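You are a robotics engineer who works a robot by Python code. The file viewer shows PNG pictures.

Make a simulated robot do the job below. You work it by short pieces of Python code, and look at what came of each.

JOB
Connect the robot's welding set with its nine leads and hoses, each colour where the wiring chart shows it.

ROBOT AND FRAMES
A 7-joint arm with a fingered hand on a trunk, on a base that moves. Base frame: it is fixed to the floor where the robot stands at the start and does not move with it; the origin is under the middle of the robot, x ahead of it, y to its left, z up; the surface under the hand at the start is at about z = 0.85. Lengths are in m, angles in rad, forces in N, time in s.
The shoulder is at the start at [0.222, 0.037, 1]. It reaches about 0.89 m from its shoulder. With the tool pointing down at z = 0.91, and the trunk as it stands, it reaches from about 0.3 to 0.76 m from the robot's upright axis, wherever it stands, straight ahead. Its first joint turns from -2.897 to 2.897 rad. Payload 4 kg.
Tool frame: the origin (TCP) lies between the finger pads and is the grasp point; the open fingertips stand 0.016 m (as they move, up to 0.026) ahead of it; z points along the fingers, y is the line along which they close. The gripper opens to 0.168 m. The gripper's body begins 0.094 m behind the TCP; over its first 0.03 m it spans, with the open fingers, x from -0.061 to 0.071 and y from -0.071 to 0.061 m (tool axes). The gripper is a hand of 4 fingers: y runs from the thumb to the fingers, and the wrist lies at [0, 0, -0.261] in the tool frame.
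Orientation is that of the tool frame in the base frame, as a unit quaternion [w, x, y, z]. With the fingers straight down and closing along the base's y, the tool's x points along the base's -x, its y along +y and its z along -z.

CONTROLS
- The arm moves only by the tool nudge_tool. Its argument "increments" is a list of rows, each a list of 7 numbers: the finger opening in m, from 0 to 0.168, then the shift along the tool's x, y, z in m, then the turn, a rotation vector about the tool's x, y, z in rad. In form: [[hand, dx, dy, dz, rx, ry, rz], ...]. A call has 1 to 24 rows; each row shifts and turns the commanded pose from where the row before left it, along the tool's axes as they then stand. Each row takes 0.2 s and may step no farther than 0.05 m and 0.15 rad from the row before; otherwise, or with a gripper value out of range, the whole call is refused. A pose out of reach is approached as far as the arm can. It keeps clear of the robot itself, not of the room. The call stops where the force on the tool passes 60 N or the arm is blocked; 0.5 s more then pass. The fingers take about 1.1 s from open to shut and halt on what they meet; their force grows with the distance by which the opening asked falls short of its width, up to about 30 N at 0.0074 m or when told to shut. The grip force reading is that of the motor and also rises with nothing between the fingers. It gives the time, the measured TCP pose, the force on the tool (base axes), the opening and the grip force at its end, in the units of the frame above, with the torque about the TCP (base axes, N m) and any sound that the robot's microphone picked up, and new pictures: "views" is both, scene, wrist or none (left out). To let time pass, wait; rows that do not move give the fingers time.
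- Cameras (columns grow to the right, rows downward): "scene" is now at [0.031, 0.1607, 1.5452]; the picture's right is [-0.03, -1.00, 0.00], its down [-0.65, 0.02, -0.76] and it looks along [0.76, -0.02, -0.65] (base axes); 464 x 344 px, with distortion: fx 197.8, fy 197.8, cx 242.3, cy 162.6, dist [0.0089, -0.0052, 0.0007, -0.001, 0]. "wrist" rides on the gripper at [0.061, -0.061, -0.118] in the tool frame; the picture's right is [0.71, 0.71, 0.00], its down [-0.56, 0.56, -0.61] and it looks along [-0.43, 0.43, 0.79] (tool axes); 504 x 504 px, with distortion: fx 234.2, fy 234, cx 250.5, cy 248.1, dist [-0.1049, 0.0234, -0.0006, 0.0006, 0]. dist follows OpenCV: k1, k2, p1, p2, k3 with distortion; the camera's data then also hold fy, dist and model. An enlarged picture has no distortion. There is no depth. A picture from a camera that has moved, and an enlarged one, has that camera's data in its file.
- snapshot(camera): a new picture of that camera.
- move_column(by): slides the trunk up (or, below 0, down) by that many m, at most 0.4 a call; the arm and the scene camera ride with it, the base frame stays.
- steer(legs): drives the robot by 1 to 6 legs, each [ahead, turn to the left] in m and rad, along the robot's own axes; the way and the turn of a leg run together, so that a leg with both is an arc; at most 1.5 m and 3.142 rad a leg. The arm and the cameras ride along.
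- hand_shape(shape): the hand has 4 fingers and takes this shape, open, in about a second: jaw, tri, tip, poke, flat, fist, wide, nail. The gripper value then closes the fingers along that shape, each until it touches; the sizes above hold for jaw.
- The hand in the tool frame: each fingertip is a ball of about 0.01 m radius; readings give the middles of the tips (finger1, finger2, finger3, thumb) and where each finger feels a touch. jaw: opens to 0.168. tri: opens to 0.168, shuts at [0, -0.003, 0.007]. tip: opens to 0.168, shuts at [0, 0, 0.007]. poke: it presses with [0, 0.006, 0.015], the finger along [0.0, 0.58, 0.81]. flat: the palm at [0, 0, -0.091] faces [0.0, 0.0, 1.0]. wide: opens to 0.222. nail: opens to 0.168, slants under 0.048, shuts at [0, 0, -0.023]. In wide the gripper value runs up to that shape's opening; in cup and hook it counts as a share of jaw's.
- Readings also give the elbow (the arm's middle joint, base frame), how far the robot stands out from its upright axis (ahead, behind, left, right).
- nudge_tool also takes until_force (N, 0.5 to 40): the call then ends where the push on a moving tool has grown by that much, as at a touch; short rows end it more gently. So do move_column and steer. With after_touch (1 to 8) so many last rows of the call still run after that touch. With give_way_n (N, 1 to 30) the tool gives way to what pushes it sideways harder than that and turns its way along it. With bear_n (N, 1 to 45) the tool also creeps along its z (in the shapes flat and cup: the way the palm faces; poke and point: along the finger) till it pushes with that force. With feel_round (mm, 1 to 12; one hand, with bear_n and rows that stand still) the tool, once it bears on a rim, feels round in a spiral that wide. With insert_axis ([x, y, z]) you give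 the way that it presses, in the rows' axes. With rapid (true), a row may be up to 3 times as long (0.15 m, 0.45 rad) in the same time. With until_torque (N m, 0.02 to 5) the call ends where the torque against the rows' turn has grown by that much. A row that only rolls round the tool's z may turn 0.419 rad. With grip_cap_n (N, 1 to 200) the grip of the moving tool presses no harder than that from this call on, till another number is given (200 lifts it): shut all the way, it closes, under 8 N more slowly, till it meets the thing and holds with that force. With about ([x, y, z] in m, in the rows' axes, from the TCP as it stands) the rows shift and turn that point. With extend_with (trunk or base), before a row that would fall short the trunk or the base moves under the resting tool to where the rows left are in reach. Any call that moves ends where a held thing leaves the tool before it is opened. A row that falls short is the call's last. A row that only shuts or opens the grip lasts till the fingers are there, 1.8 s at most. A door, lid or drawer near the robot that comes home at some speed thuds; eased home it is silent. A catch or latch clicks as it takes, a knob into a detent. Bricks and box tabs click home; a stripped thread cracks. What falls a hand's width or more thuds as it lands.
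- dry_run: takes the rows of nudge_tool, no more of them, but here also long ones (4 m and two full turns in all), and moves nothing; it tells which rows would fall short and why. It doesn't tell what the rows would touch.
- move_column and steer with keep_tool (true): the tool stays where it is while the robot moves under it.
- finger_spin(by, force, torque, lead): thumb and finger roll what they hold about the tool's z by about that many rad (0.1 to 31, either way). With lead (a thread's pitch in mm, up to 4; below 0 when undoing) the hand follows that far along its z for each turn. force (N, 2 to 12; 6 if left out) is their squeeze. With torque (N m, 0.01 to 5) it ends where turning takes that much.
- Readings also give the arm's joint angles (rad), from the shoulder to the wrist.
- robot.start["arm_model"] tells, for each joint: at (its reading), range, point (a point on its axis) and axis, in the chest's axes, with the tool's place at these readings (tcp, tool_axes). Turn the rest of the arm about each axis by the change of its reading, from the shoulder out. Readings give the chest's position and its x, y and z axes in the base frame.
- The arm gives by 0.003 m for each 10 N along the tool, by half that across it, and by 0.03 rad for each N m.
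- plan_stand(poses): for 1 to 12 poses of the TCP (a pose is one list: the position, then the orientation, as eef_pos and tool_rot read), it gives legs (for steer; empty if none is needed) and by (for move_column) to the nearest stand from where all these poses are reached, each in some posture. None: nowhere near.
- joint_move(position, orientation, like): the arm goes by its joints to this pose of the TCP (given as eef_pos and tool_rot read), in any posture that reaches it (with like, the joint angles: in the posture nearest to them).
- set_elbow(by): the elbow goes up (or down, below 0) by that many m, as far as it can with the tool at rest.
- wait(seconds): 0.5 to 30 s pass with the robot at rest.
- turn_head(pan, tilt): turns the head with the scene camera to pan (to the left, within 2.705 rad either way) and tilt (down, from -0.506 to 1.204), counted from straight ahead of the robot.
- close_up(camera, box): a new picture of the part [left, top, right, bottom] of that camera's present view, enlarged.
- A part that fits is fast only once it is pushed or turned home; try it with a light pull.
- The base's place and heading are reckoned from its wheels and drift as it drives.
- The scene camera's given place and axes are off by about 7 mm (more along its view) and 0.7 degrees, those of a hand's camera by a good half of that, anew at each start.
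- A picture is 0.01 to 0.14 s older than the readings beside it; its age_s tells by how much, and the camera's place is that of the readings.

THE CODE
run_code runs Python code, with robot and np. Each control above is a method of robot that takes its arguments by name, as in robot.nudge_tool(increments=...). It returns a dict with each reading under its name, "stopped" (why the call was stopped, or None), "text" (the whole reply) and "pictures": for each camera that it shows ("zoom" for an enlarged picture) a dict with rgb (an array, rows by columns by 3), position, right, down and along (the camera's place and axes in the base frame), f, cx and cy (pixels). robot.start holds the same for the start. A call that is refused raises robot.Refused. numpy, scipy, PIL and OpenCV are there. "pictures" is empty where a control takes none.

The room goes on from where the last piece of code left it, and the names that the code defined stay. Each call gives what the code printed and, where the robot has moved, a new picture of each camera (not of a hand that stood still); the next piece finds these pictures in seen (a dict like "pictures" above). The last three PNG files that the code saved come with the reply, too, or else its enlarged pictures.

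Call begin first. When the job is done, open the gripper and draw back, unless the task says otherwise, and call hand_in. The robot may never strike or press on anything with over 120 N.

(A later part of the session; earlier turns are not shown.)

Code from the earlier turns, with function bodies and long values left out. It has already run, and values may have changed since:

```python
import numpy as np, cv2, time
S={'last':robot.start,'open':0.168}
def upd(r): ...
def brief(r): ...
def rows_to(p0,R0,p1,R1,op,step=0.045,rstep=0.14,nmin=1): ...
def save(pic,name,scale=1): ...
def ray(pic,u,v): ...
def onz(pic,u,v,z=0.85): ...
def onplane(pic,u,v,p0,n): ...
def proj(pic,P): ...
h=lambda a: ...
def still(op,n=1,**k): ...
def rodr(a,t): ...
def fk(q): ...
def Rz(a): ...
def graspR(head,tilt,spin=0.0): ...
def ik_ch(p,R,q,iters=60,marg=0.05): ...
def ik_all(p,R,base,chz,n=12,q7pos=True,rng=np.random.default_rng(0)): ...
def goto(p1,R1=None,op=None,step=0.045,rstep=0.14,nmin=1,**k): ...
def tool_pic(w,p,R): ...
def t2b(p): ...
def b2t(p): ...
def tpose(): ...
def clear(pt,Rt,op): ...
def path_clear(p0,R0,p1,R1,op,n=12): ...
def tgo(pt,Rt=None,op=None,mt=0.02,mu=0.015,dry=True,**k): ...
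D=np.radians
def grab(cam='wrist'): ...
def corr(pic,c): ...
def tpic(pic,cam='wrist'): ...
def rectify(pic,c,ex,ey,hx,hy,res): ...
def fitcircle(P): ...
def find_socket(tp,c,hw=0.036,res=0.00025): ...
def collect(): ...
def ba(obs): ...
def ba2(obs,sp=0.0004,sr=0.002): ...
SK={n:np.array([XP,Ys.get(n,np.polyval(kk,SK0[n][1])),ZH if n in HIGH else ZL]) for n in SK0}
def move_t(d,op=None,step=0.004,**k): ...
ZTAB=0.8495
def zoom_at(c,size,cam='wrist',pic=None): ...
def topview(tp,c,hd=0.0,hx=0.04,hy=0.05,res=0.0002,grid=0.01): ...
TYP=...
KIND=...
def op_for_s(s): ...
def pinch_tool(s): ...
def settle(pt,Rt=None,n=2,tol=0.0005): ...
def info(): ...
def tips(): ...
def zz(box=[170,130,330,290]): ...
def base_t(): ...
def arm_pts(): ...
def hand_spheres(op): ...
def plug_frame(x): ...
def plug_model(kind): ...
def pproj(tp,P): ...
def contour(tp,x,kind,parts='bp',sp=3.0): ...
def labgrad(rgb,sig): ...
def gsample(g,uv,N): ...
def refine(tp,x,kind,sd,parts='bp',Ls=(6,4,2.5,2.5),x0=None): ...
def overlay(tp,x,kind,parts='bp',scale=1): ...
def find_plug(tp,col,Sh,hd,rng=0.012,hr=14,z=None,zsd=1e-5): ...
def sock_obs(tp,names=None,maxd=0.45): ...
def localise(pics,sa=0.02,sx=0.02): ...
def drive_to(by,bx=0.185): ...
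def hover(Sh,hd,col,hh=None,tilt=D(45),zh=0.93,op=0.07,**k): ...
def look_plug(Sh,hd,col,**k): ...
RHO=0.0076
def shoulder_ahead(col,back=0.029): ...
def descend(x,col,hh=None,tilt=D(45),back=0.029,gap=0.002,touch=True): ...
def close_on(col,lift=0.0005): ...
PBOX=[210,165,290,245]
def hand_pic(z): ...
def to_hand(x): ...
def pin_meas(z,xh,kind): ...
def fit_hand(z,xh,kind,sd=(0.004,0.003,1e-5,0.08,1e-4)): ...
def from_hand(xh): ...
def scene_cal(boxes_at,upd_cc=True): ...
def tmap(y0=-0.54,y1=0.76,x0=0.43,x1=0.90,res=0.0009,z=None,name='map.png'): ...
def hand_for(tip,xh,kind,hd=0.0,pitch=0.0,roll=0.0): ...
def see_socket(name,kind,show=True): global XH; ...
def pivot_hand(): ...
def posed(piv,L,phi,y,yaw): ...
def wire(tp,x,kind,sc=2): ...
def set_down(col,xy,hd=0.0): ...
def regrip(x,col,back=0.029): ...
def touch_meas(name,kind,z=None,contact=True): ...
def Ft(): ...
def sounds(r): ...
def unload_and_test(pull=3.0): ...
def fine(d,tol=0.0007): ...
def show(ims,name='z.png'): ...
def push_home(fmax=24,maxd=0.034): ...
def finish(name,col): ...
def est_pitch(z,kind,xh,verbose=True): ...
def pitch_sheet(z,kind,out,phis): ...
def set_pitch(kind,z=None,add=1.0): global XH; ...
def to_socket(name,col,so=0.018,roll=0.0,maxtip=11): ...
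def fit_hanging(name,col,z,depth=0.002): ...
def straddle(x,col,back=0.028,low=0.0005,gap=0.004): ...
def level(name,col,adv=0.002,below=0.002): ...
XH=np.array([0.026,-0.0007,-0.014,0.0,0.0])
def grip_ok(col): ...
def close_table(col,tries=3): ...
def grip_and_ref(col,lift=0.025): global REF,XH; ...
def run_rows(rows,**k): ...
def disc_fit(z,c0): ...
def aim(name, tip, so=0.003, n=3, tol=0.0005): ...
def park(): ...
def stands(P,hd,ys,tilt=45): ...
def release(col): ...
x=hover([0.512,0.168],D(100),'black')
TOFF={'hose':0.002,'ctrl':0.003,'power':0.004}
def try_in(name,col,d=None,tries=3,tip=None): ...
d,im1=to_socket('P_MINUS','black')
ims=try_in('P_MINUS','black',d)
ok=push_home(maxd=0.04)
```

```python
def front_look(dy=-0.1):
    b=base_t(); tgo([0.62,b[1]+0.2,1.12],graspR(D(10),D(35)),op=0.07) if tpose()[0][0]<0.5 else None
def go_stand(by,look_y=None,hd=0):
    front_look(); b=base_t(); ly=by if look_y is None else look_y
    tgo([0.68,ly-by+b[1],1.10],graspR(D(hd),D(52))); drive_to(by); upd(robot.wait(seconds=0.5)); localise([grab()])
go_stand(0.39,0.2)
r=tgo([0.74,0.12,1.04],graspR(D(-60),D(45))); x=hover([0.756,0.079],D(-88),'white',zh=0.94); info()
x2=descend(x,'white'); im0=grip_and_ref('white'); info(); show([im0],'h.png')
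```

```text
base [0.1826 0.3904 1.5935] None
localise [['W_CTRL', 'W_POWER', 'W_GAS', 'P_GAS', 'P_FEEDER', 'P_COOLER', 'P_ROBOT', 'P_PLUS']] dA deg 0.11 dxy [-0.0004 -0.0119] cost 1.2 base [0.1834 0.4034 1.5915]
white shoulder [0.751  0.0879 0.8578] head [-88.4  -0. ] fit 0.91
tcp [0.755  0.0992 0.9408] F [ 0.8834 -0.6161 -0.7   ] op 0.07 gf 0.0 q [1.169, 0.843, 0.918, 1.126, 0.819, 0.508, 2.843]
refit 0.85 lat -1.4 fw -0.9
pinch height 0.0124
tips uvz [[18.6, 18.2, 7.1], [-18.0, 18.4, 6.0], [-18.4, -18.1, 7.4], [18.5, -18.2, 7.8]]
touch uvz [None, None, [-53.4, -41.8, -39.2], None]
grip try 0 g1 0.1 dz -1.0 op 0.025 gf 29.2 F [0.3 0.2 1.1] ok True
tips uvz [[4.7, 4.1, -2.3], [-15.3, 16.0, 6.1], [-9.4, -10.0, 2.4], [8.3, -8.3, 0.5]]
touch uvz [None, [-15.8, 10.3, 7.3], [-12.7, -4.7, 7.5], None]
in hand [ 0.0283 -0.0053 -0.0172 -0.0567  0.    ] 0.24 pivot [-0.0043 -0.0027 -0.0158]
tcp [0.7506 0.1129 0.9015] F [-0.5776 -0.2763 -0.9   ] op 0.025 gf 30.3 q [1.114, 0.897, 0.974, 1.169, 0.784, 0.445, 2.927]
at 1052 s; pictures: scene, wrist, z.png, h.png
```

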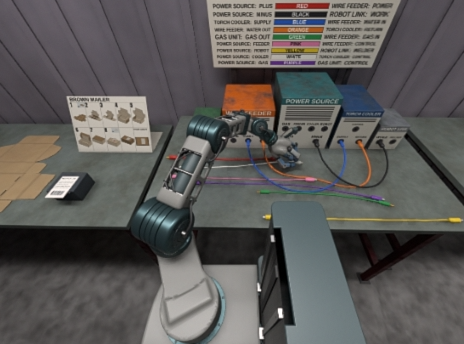

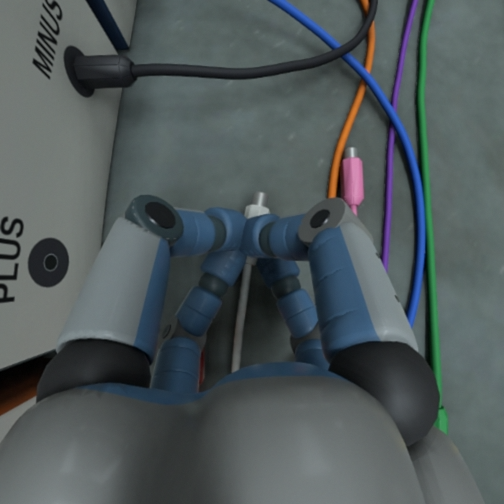

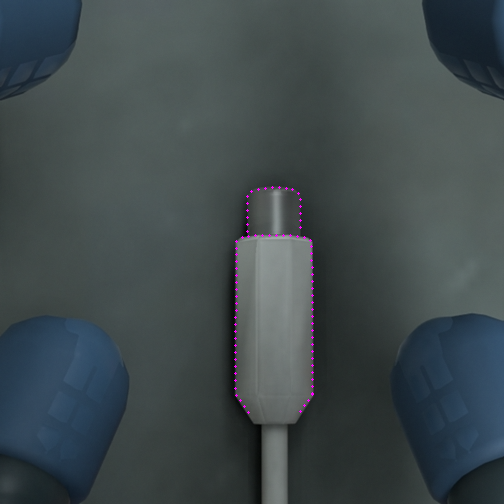

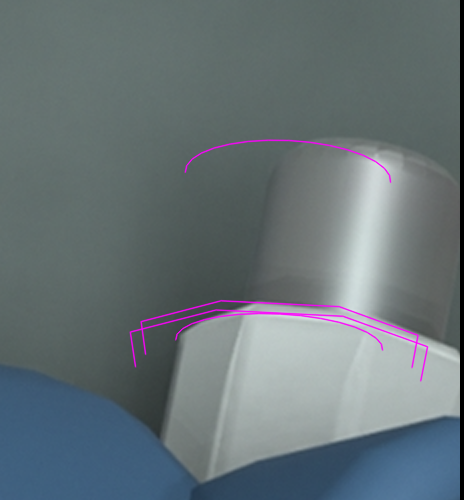

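```python
def redo_grip(col,xy,hd,back=0.029):
    set_down(col,xy,hd); move_t([0,0,0.03],step=0.006); r=still(0.06,1); S['open']=0.06
    a=np.array([np.cos(hd),np.sin(hd)]); x=look_plug(np.array(xy)+0.024*a,hd,col,hr=24); descend(x,col,back=back); return grip_and_ref(col)
im0=redo_grip('white',[0.748,0.072],D(-84)); show([im0],'h.png')
```

```text
z 0.8769
tips uvz [[4.7, 4.1, -2.3], [-15.3, 16.0, 6.1], [-9.4, -10.0, 2.4], [8.3, -8.3, 0.5]]
touch uvz [None, [-15.7, 11.2, 7.5], [-12.8, -4.5, 7.8], None]
tips uvz [[18.5, 18.9, 6.8], [-19.0, 18.8, 5.6], [-19.0, -18.7, 6.1], [18.0, -18.6, 6.6]]
touch uvz [None, [-23.3, 14.4, 17.3], [-21.6, -15.1, 17.0], None]
white shoulder [0.7401 0.0439 0.8578] head [-95.1  -0. ] fit 0.83
refit 0.88 lat 0.8 fw 1.2
pinch height 0.0105
tips uvz [[18.6, 18.2, 6.4], [-18.0, 18.2, 5.5], [-18.6, -19.3, 6.6], [18.2, -18.7, 6.6]]
touch uvz [None, [-23.3, 14.7, 18.5], [-22.7, -15.1, 18.1], None]
grip try 0 g1 11.0 dz 0.2 op 0.0246 gf 30.3 F [-0.   0.2 -0.2] ok True
tips uvz [[3.3, 3.9, -2.3], [-13.2, 12.7, 5.8], [-14.5, -14.8, 5.9], [7.8, -7.6, 0.7]]
touch uvz [None, [-14.1, 8.3, 6.8], [-14.1, -7.8, 5.8], None]
in hand [ 0.0243  0.0011 -0.0172  0.0383  0.    ] 0.4 pivot [-0.0057  0.0006 -0.0142]
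at 1082 s; pictures: scene, wrist, z.png, h.png
```

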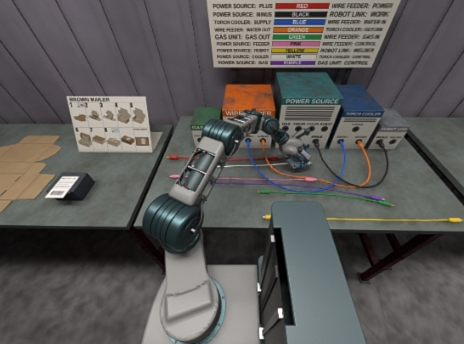

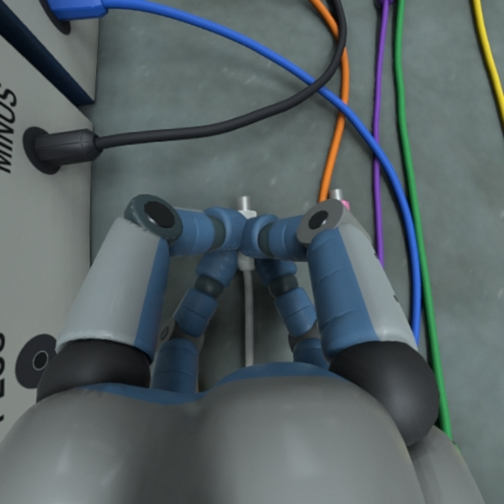

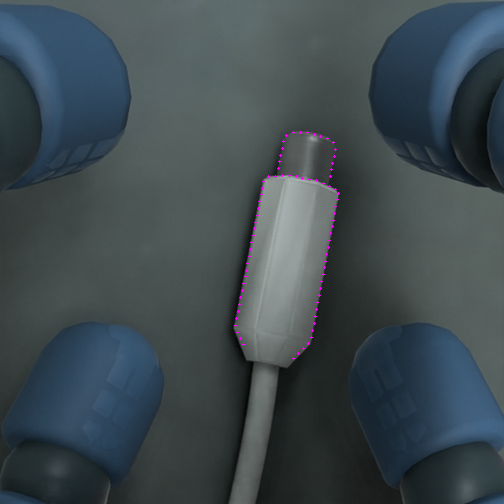

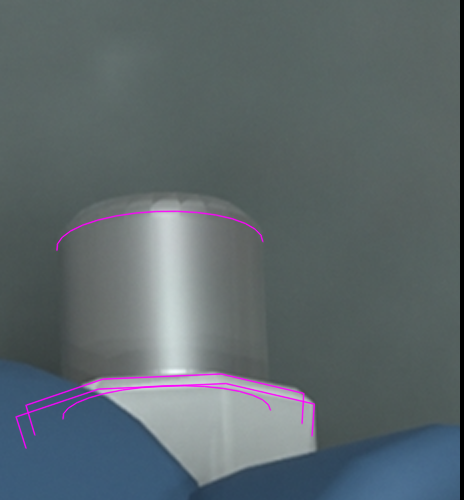

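```python
r=tgo([0.745,0.05,0.95],graspR(D(-88),D(45)),step=0.015); r=tgo([0.745,0.0,1.0],graspR(D(-85),D(45)),step=0.015)
drive_to(0.05); info(); tips(); tmap(y0=-0.45,y1=0.45)
```

```text
base [0.1813 0.0618 1.5645] None
tcp [ 0.731  -0.3543  0.998 ] F [-0.7045  0.0612 -1.    ] op 0.0246 gf 29.9 q [1.389, 0.784, 0.89, 0.944, 0.744, 0.607, 2.604]
tips uvz [[3.3, 3.9, -2.3], [-13.2, 12.7, 5.8], [-14.5, -14.8, 5.9], [7.8, -7.6, 0.7]]
touch uvz [None, [-14.0, 7.5, 6.2], [-14.5, -8.6, 5.6], None]
at 1093 s; pictures: scene, wrist, map.png
```

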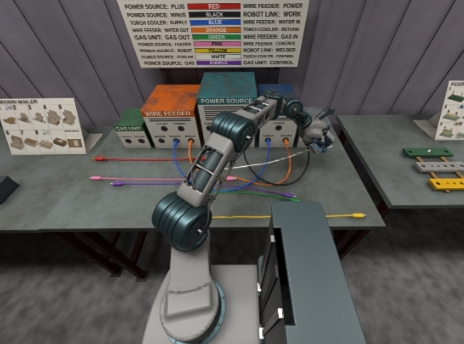

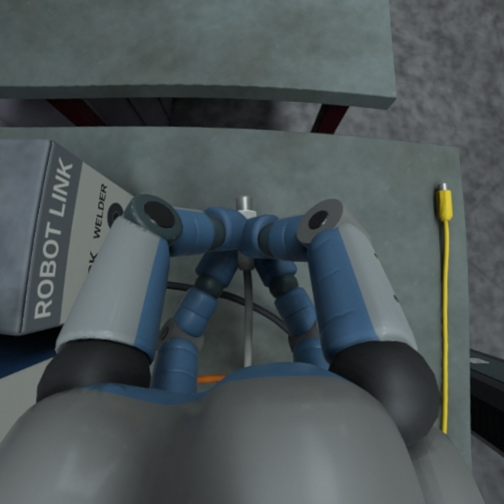

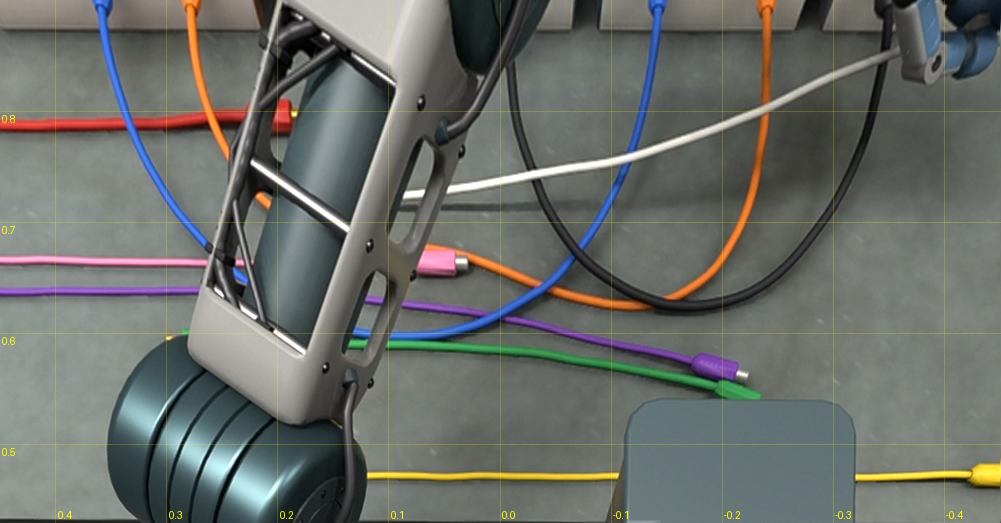

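```python
r=tgo([0.79,-0.395,1.0],graspR(D(-70),D(45)),step=0.015,rstep=0.06)
r=tgo([0.79,-0.29,1.02],graspR(D(-30),D(45)),step=0.015,rstep=0.08); r=tgo([0.79,-0.19,1.01],graspR(D(0),D(45)),step=0.015,rstep=0.08); r=upd(robot.wait(seconds=0.5)); localise([grab()]); tips()
d,im1=to_socket('T_CTRL','white'); show([im1,zz(PBOX)['rgb']])
```

```text
localise [['P_ROBOT', 'T_CTRL', 'R_WELD']] dA deg -0.08 dxy [-0.0023  0.0046] cost 2.5 base [0.1832 0.0566 1.5659]
tips uvz [[3.3, 3.9, -2.3], [-13.2, 12.7, 5.8], [-14.5, -14.8, 5.9], [7.8, -7.6, 0.7]]
touch uvz [None, [-14.0, 7.6, 6.1], [-14.3, -8.1, 6.1], None]
pitch 2.0 score 2.9 XH [ 0.0248  0.0011 -0.017   0.0267  0.0349]
fit 0.58 XH [ 0.0248  0.0012 -0.017   0.039   0.0349] | ring r 0.01624 sock-map [0.0997 2.0186 0.    ] sock-tip mm [18.2575  2.504  -2.0413] yaw,pitch [ 0.8 -0.1]
at 1115 s; pictures: scene, wrist, z.png
```

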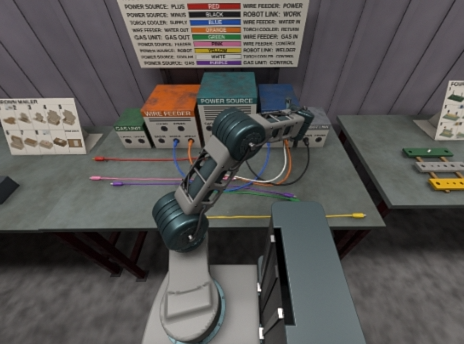

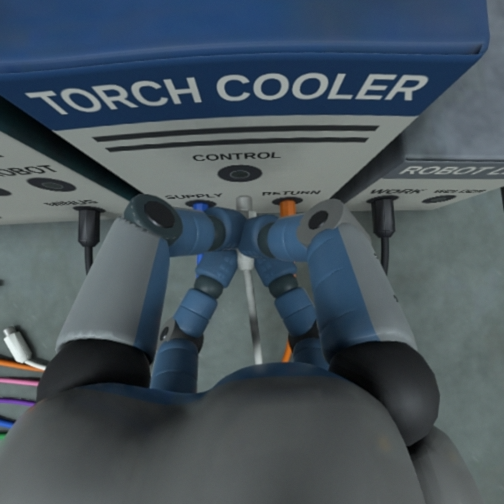

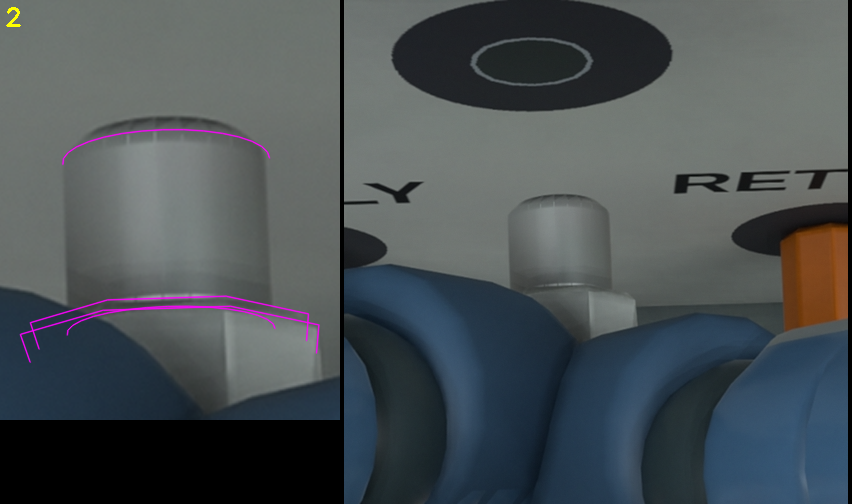

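```python
ims=try_in('T_CTRL','white',d); show(ims); tips()
```

```text
aim 1.0 [ 4.8  0.5 -1.5]
   aim 0.99 [ 2.9 -0.4 -0.1]
disc 1.0 sock-map [-1.5  3.3 -0.1] pinfit 0.61 | hole-tip (model) [-1.7 -0.3  2.6] (if touching) [-0.  -0.1 -3.2] tip z in hand if touching -10.8 model -16.6
  try 0 stopped True pin shortened 1.8 F [-0.2 -0.7  1. ]
ENTERED?
tips uvz [[3.3, 3.9, -2.3], [-13.2, 12.7, 5.8], [-14.5, -14.8, 5.9], [7.8, -7.6, 0.7]]
touch uvz [None, [-13.7, 7.8, 5.9], [-14.1, -8.3, 5.6], None]
at 1124 s; pictures: scene, wrist, z.png
```

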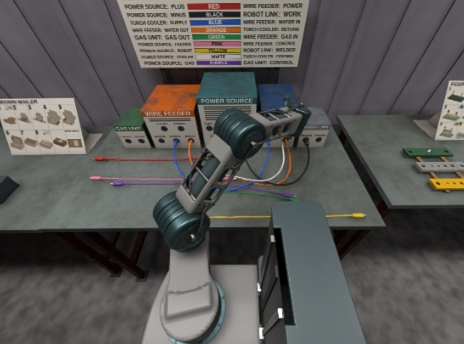

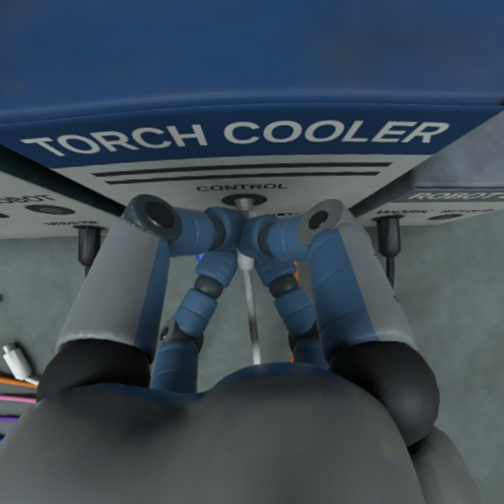

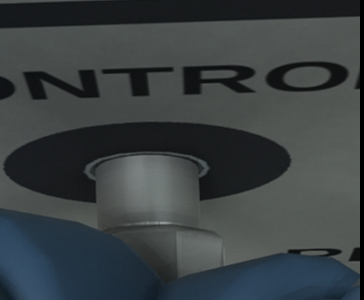

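```python
ok=push_home(maxd=0.03)
if ok:
    show(finish('T_CTRL','white')); park(); tmap(y0=-0.45,y1=0.45,res=0.0007)
else: save(zz(PBOX),'z.png')
```

```text
push [(0.1, -1.7), (3.9, -3.7), (3.9, -6.2), (3.0, -7.9), (4.8, -10.0), (7.7, -8.8), (10.4, -10.3, ['heard: snap'])] F [-10.3   1.2   1.6] snap True
unloaded [-0.5  0.1  3.1] pull [0.8 0.6 0.2] moved [-0.1  0.1 -0.1] []
released [1.7 0.4 0.8] [-0.2  0.4 -0.6] []
at 1149 s; pictures: scene, wrist, z.png, map.png
```

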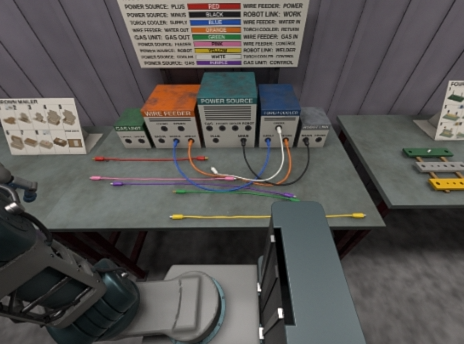

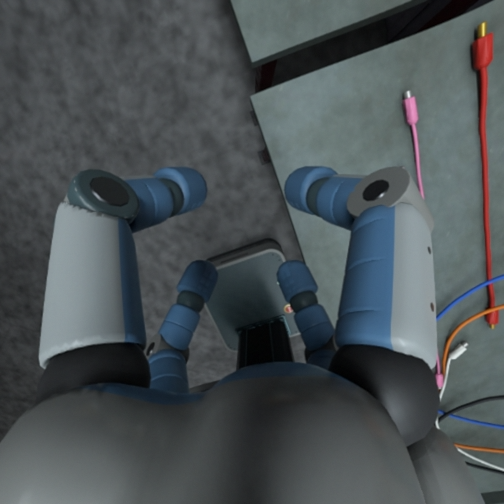

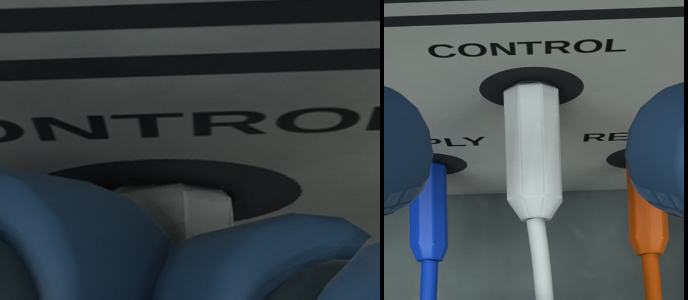

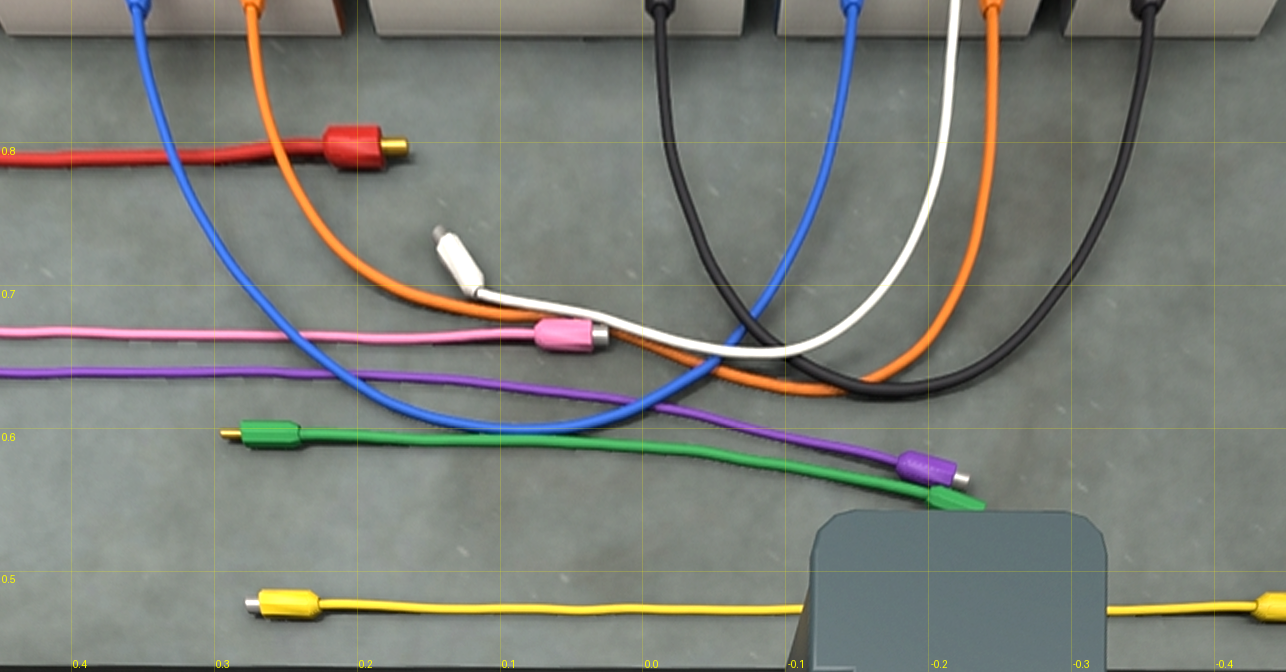

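```python
front_look(); r=tgo([0.69,0.10,1.05],graspR(D(20),D(48))); x=hover([0.731,0.138],D(33),'white',zh=0.94)
```

```text
white shoulder [0.7257 0.1343 0.8578] head [34.3 -0. ] fit 0.9
at 1155 s; pictures: scene, wrist, z.png
```

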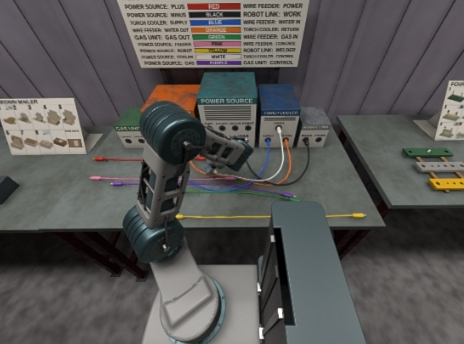

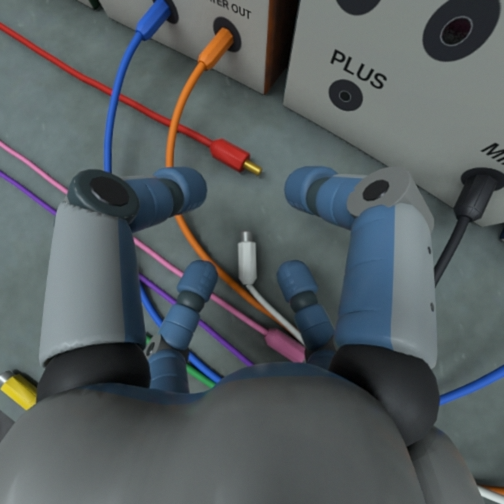

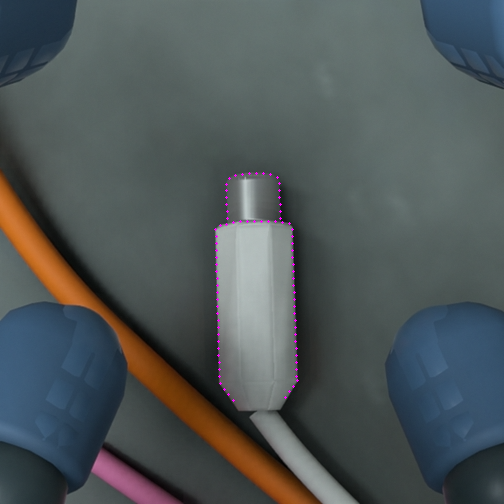

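```python
def shift_plug(x,col,xy,hd,back=0.012):
    descend(x,col,back=back); close_on(col); move_t([0,0,0.02],step=0.005)
    tgo([xy[0],xy[1],ZTAB+0.052],graspR(hd,D(45)),step=0.012,rstep=0.06,mt=0.003,mu=0.005)
    set_down(col,xy,hd); move_t([0,0,0.03],step=0.006); r=still(0.06,1); S['open']=0.06
    a=np.array([np.cos(hd),np.sin(hd)]); return look_plug(np.array(xy)+(back-0.004)*a,hd,col,hr=24)
x=shift_plug(x,'white',[0.785,0.085],D(25))
```

```text
refit 0.7 lat -0.8 fw -0.9
pinch height 0.0121
tips uvz [[17.9, 18.3, 6.6], [-17.7, 18.5, 6.8], [-18.3, -19.0, 6.1], [18.7, -18.6, 8.1]]
op 0.0266 gf 29.9 F [0.7, -0.3, -1.0]
tips uvz [[2.1, 2.3, -3.9], [-11.3, 11.9, 2.9], [-14.5, -14.8, 5.7], [8.5, -7.4, 1.0]]
touch uvz [None, [-13.8, 6.3, 6.6], [-14.8, -7.7, 6.9], None]
z 0.8804
tips uvz [[2.1, 2.3, -3.9], [-11.3, 11.9, 2.9], [-14.5, -14.8, 5.7], [8.5, -7.4, 1.0]]
touch uvz [None, [-13.5, 6.6, 7.0], [-14.4, -8.3, 7.2], None]
tips uvz [[18.7, 18.0, 6.3], [-18.8, 18.4, 7.2], [-18.7, -19.5, 7.2], [18.0, -18.5, 5.8]]
white shoulder [0.7907 0.0909 0.8578] head [25. -0.] fit 0.63
at 1188 s; pictures: scene, wrist, z.png
```

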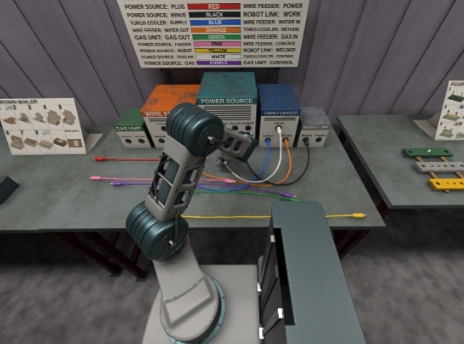

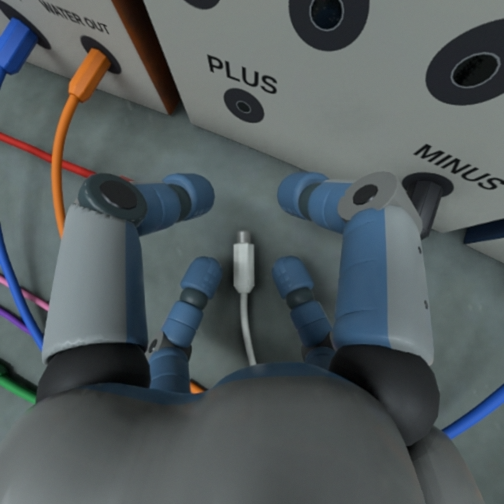

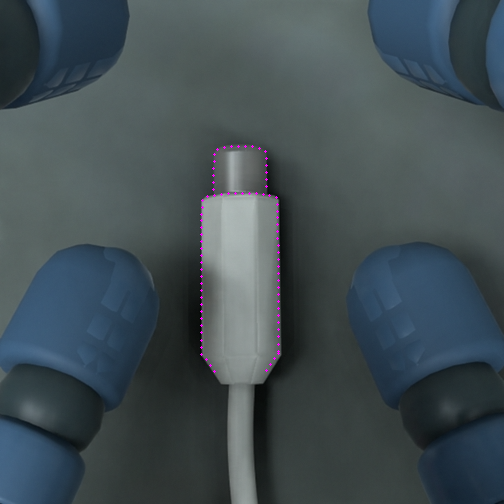

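```python
x2=descend(x,'white'); im0=grip_and_ref('white')
r=tgo([0.775,0.05,0.985],graspR(D(8),D(45)),step=0.015,rstep=0.06); tips()
d,im1=to_socket('P_COOLER','white'); ims=try_in('P_COOLER','white',d); show([im0,im1]+ims); tips()
```

```text
refit 0.72 lat 0.2 fw -1.1
pinch height 0.0105
tips uvz [[18.1, 18.5, 6.6], [-17.7, 17.7, 6.1], [-17.9, -19.0, 6.0], [18.9, -18.5, 7.1]]
touch uvz [None, [-22.4, 14.6, 18.9], [-22.8, -14.9, 17.2], None]
grip try 0 g1 0.1 dz 1.0 op 0.0257 gf 30.5 F [-0.1  0.  -0.3] ok True
tips uvz [[3.7, 2.8, -2.2], [-13.7, 13.3, 5.5], [-15.3, -14.6, 6.4], [7.8, -8.3, 1.2]]
touch uvz [None, [-13.3, 8.1, 5.5], [-15.2, -9.7, 5.8], None]
in hand [ 0.0254  0.0011 -0.0172  0.0183 -0.    ] 0.68 pivot [-0.0059  0.0007 -0.0142]
tips uvz [[3.7, 2.8, -2.2], [-13.7, 13.3, 5.5], [-15.3, -14.6, 6.4], [7.8, -8.3, 1.2]]
touch uvz [None, [-13.9, 7.9, 5.4], [-14.6, -9.3, 6.1], None]
pitch 4.0 score 3.6 XH [ 0.0263  0.0011 -0.0159  0.0323  0.0698]
fit 0.55 XH [ 0.0264  0.0008 -0.0159  0.0247  0.0698] | ring r 0.01617 sock-map [-0.855   1.2002  0.    ] sock-tip mm [18.0527  3.3816 -0.7964] yaw,pitch [-0.3 -0.4]
   aim 1.0 [ 4.8 -0.5 -2.1]
   aim 1.0 [ 3.1  0.5 -0.1]
   aim 1.0 [ 3.2 -0.6 -0.5]
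disc 1.0 sock-map [-1.8  2.   0.7] pinfit 0.6 | hole-tip (model) [-1.3 -0.2  1.4] (if touching) [ 0.  -0.1 -3.2] tip z in hand if touching -10.5 model -15.1
  try 0 stopped True pin shortened 1.5 F [-0.1  0.1  0. ]
ENTERED?
tips uvz [[3.7, 2.8, -2.2], [-13.7, 13.3, 5.5], [-15.3, -14.6, 6.4], [7.8, -8.3, 1.2]]
touch uvz [None, [-12.5, 8.0, 5.0], [-15.0, -9.3, 6.3], None]
at 1233 s; pictures: scene, wrist, z.png
```

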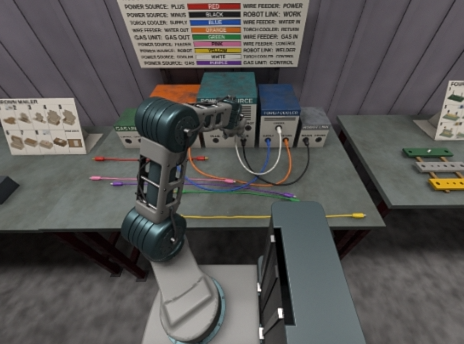

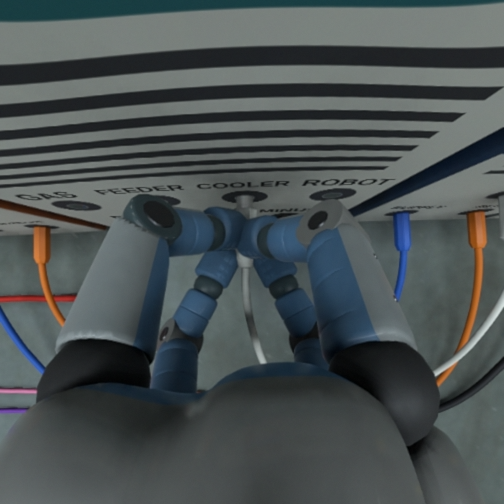

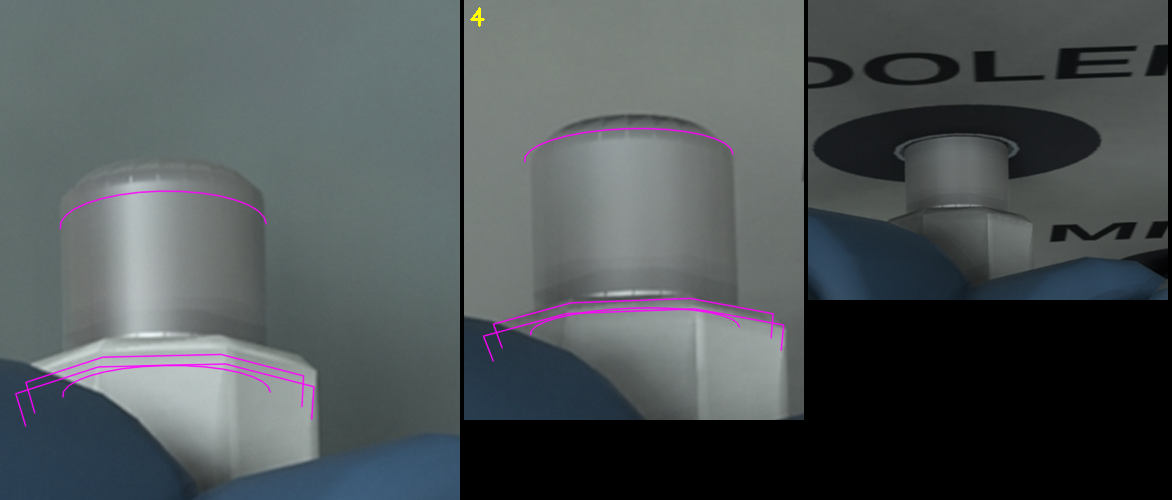

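```python
ok=push_home(maxd=0.03)
if ok:
    show(finish('P_COOLER','white'),'h.png')
    r=tgo([0.68,0.0,1.10],op=0.07); r=tgo([0.56,-0.33,1.06],graspR(D(-55),D(45))); x=hover([0.477,-0.484],D(-89),'yellow'); info()
else: save(zz(PBOX),'z.png')
```

```text
push [(1.4, -4.1), (2.4, -3.4), (3.7, -6.8), (4.1, -9.1), (5.1, -10.7), (8.2, -9.1, ['heard: snap'])] F [-9.1 -1.2  1.5] snap True
unloaded [ 0.1 -1.2  1.6] pull [ 0.7 -1.5  1.1] moved [-0.1  0.1 -0.3] []
released [ 0.1  0.2 -0.2] [-0.1 -0.4  0.2] []
yellow shoulder [ 0.4764 -0.4696  0.8578] head [-89.9  -0. ] fit 0.5
tcp [ 0.4739 -0.4616  0.9291] F [ 0.045   0.1949 -0.1   ] op 0.0694 gf 0.0 q [1.477, 1.328, 0.646, 1.628, 0.227, 0.101, 2.557]
at 1254 s; pictures: scene, wrist, h.png, z.png
```

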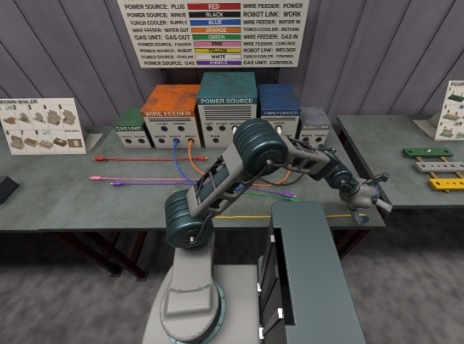

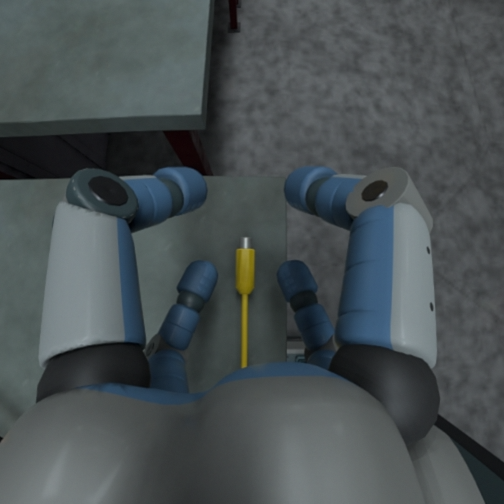

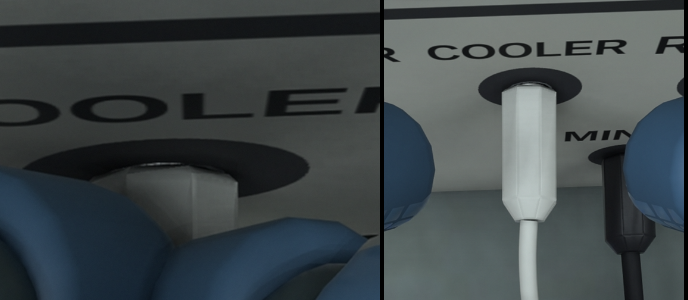

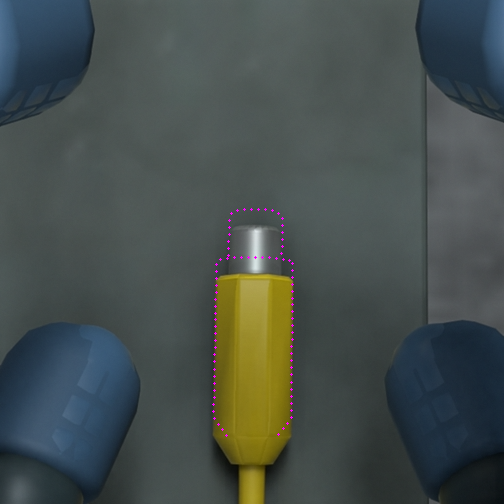

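```python
def push_home(fmax=24,maxd=0.034,fend=15):
    p0=tpose()[0]; snap=False; log=[]; n=0
    while n*0.002<maxd:
        r=move_t([0.002,0,0],step=0.001); n+=1; f=Ft(); s=sounds(r); log.append(f"{(tpose()[0]-p0)[0]*1000:.1f}:{-f[0]:.0f}"+('*SNAP' if s else ''))
        if np.abs(f[1:]).max()>3.0: move_t([0,np.clip(f[1]/6000,-.001,.001),np.clip(f[2]/6000,-.001,.001)])
        if s and any(k in s[0] for k in ('snap','click')): snap=True; maxd=n*0.002+0.0081
        if snap and f[0]<-fend: break
        if f[0]<-fmax or r['stopped']: break
    print('push',' '.join(log),'F',Ft(),'snap',snap); return snap
x=look_plug([0.4764,-0.466],D(-90),'yellow'); x2=descend(x,'yellow'); im0=grip_and_ref('yellow')
r=tgo([0.52,-0.47,0.93],graspR(D(-70),D(45)),step=0.015,rstep=0.08)
r=upd(robot.steer(legs=[[-0.22,0]],keep_tool=True)); print(base_t(),r['stopped'])
r=tgo([0.65,-0.45,0.935],graspR(D(-35),D(45)),step=0.015,rstep=0.08); r=tgo([0.76,-0.40,0.935],graspR(D(0),D(45)),step=0.015,rstep=0.08); r=upd(robot.wait(seconds=0.5)); localise([grab()],sa=0.004); tips()
d,im1=to_socket('R_WELD','yellow'); ims=try_in('R_WELD','yellow',d); show([im0,im1]+ims); tips()
```

```text
yellow shoulder [ 0.4764 -0.466   0.8578] head [-89.9  -0. ] fit 0.81
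refit 0.88 lat 1.5 fw 0.1
pinch height 0.0114
tips uvz [[18.2, 18.1, 7.0], [-18.5, 18.8, 6.8], [-18.3, -18.9, 6.6], [19.3, -18.2, 6.4]]
touch uvz [None, [-23.5, 13.9, 17.7], [-23.5, -14.7, 16.2], None]
grip try 0 g1 16.4 dz -3.1 op 0.0305 gf 30.3 F [-0.   0.3  0.3] ok True
tips uvz [[2.1, 1.3, -4.2], [-13.9, 12.6, 3.9], [-15.2, -14.9, 5.0], [8.1, -7.8, 0.0]]
touch uvz [None, [-13.7, 8.6, 5.2], [-13.9, -7.6, 5.3], None]
in hand [ 0.0238  0.0002 -0.0172  0.0118 -0.    ] 0.45 pivot [-0.0063  0.0001 -0.0137]
[ 0.1785 -0.1572  1.5759] None
localise [['R_WELD']] dA deg 0.0 dxy [-0.0001  0.0072] cost 0.1 base [ 0.1787 -0.1642  1.5759]
tips uvz [[2.1, 1.3, -4.2], [-13.9, 12.6, 3.9], [-15.2, -14.9, 5.0], [8.1, -7.8, 0.0]]
touch uvz [None, [-15.1, 7.3, 5.0], [-15.5, -9.3, 4.9], None]
pitch 0.0 score 4.1 XH [ 0.0241  0.0003 -0.018   0.0053 -0.    ]
fit 0.88 XH [ 0.0237  0.0003 -0.018   0.0056 -0.    ] | ring r 0.01627 sock-map [-0.4164 -0.0662  0.    ] sock-tip mm [17.8036  2.4033 -0.6053] yaw,pitch [ 0.1 -0.4]
   aim 1.0 [-0.9 -0.3 -0.5]
disc 1.0 sock-map [-1.8  2.   1.1] pinfit 0.59 | hole-tip (model) [-1.5 -0.1  1.8] (if touching) [-0.  0. -3.] tip z in hand if touching -13.2 model -18.0
  try 0 stopped True pin shortened 8.9 F [-0.8  0.8 -0.5]
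ENTERED?
tips uvz [[2.1, 1.3, -4.2], [-13.9, 12.6, 3.9], [-15.2, -14.9, 5.0], [8.1, -7.8, 0.0]]
touch uvz [None, [-14.7, 7.9, 4.5], [-14.8, -9.0, 5.0], None]
at 1310 s; pictures: scene, wrist, z.png
```

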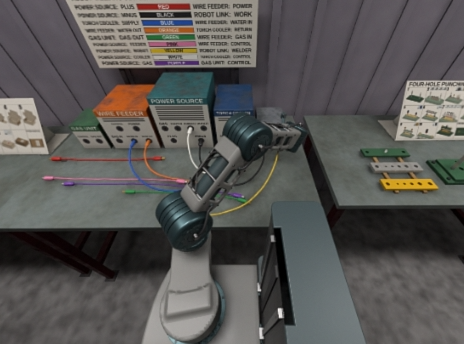

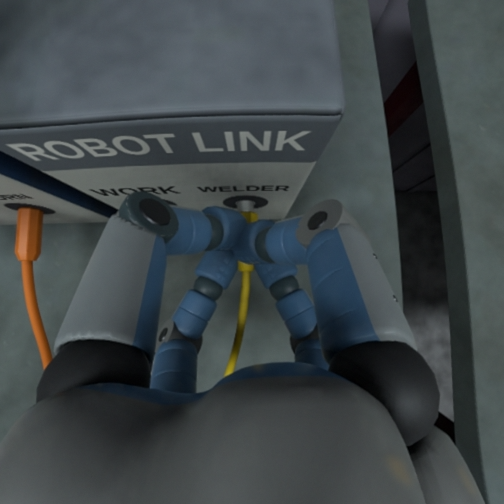

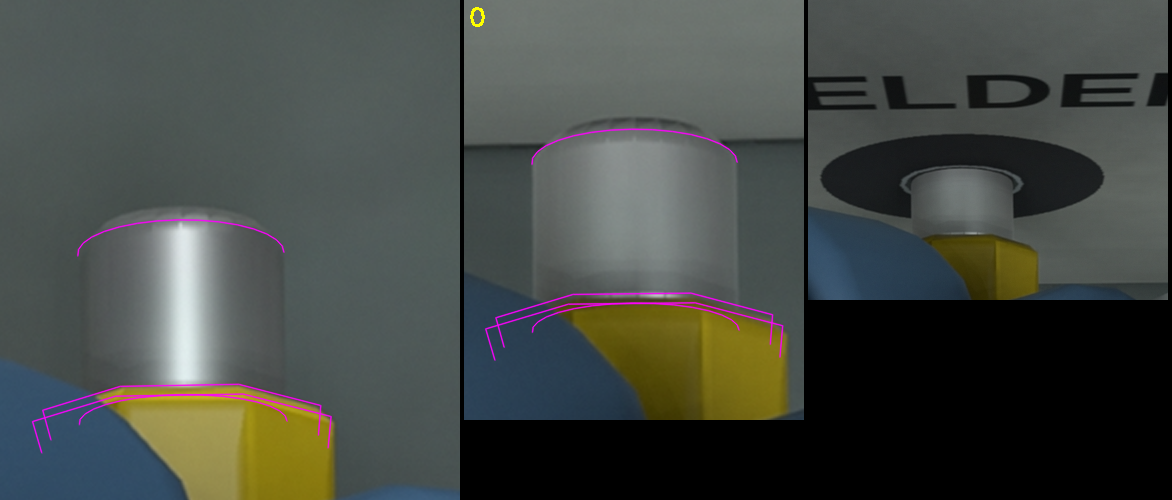

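```python
ok=push_home(maxd=0.03)
if ok:
    show(finish('R_WELD','yellow'),'h.png'); park(); tmap(y0=-0.55,y1=0.35)
    ims=[cv2.resize(zoom_at(SK[n]-[0.008,0,0],0.1,'scene')['rgb'][:,58:406],(348,348)) for n in ('P_COOLER','T_CTRL','R_WELD','P_MINUS')]; show(ims)
else: save(zz(PBOX),'z.png')
```

```text
push 0.3:2 3.4:3 4.2:5 4.1:9 4.4:10 8.3:9*SNAP 8.6:10 8.9:15 9.2:17 F [-16.5   3.3  -0.4] snap True
unloaded [-0.6 -1.5 -0.7] pull [-0.9 -1.2 -1.7] moved [0.6 0.7 0.3] []
released [-0.7 -0.4  0.3] [ 0.  -0.4  0.1] []
at 1340 s; pictures: scene, wrist, h.png, map.png, z.png
```

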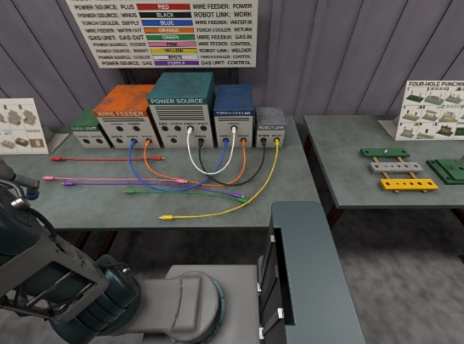

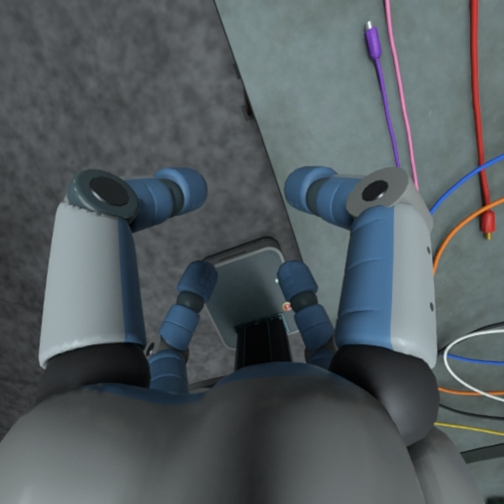

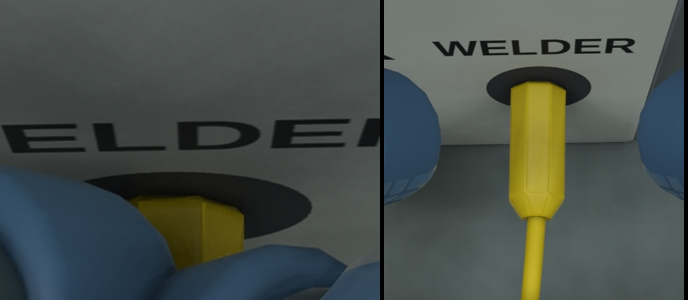

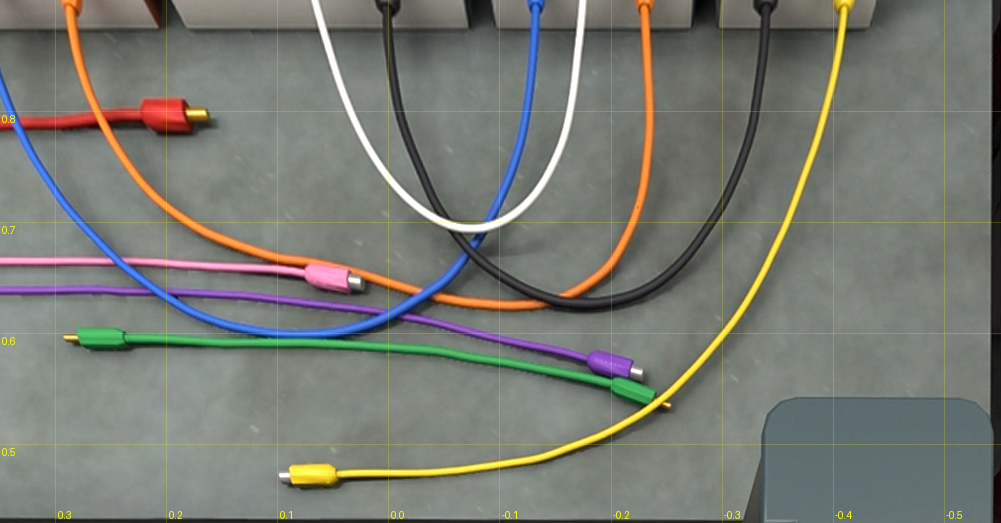

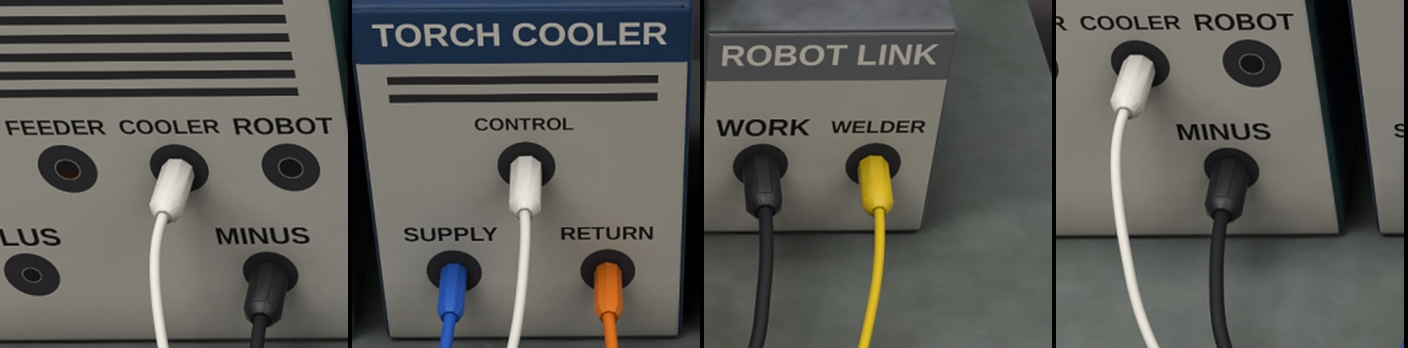

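```python
def reseat(name,col,fend=16):
    kind=KIND[col]; Rp=TYP[kind]['R']; s=Rp+RHO; Rt=graspR(0,D(45)); op=op_for_s(s+0.002)
    C=SK[name]-[0.001+0.034,0,0.001]; pt=C-Rt@pinch_tool(s)
    tgo(pt+[-0.02,0,0.04],Rt,op=0.06,mu=0.005); upd(robot.wait(seconds=0.5))
    z=zoom_at(SK[name]-[0.02,0,0],0.09); tp=tpic(z); x=find_plug(tp,col,SK[name][:2]-[0.001,0],0,rng=0.005,hr=4,z=SK[name][2]); before=z['rgb']
    pt[1]=x[1]; still(op,2); S['open']=op
    tgo(pt+[-0.003,0,0.018],Rt,mu=-0.002); settle(pt+[-0.002,0,0.016],Rt); r=move_t([0.001,0,-0.016],step=0.002,until_force=4); print('F',Ft(),r['stopped']); tips()
    za=zz(PBOX); close_on(col,lift=0); p0=tpose()[0]; log=[]
    for i in range(8):
        r=move_t([0.0015,0,0],step=0.001); f=Ft(); log.append(f"{(tpose()[0]-p0)[0]*1000:.1f}:{-f[0]:.0f}{sounds(r) or ''}")
        if f[0]<-fend: break
    print(' '.join(log)); return [cv2.resize(before,(300,300)),za['rgb'][100:400,60:440]]+finish(name,col)
front_look(); r=tgo([0.72,0.03,1.08],graspR(0,D(45))); r=upd(robot.wait(seconds=0.5)); localise([grab()],sa=0.005,sx=0.005)
show(reseat('P_COOLER','white'))
```

```text
localise [['W_POWER', 'P_GAS', 'P_FEEDER', 'P_ROBOT', 'P_PLUS']] dA deg -0.04 dxy [-0.0021 -0.0028] cost 1.4 base [ 0.181  -0.1619  1.5766]
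white shoulder [0.8764 0.0274 0.9807] head [-1.7  0. ] fit 0.7
F [-0.2  0.4  0.1] None
tips uvz [[18.7, 18.1, 6.0], [-18.2, 18.8, 6.2], [-19.0, -18.8, 7.6], [18.4, -18.7, 5.7]]
touch uvz [None, None, [-16.3, -10.5, 8.7], None]
op 0.0298 gf 30.7 F [-4.9, -1.6, -2.1]
tips uvz [[2.0, 2.3, -3.9], [-12.8, 10.8, 2.8], [-14.5, -14.6, 3.5], [7.1, -8.4, 0.5]]
touch uvz [None, [-10.4, 7.1, 5.5], [-12.6, -8.9, 7.5], None]
0.5:8 0.7:11 0.7:12 0.9:16 0.7:18
unloaded [0.3 0.8 0.8] pull [-0.2  0.8 -0.8] moved [-2.5 -0.  -0.1] []
released [-1.   0.3  1.2] [-0.1 -0.1  0. ] []
at 1385 s; pictures: scene, wrist, z.png
```

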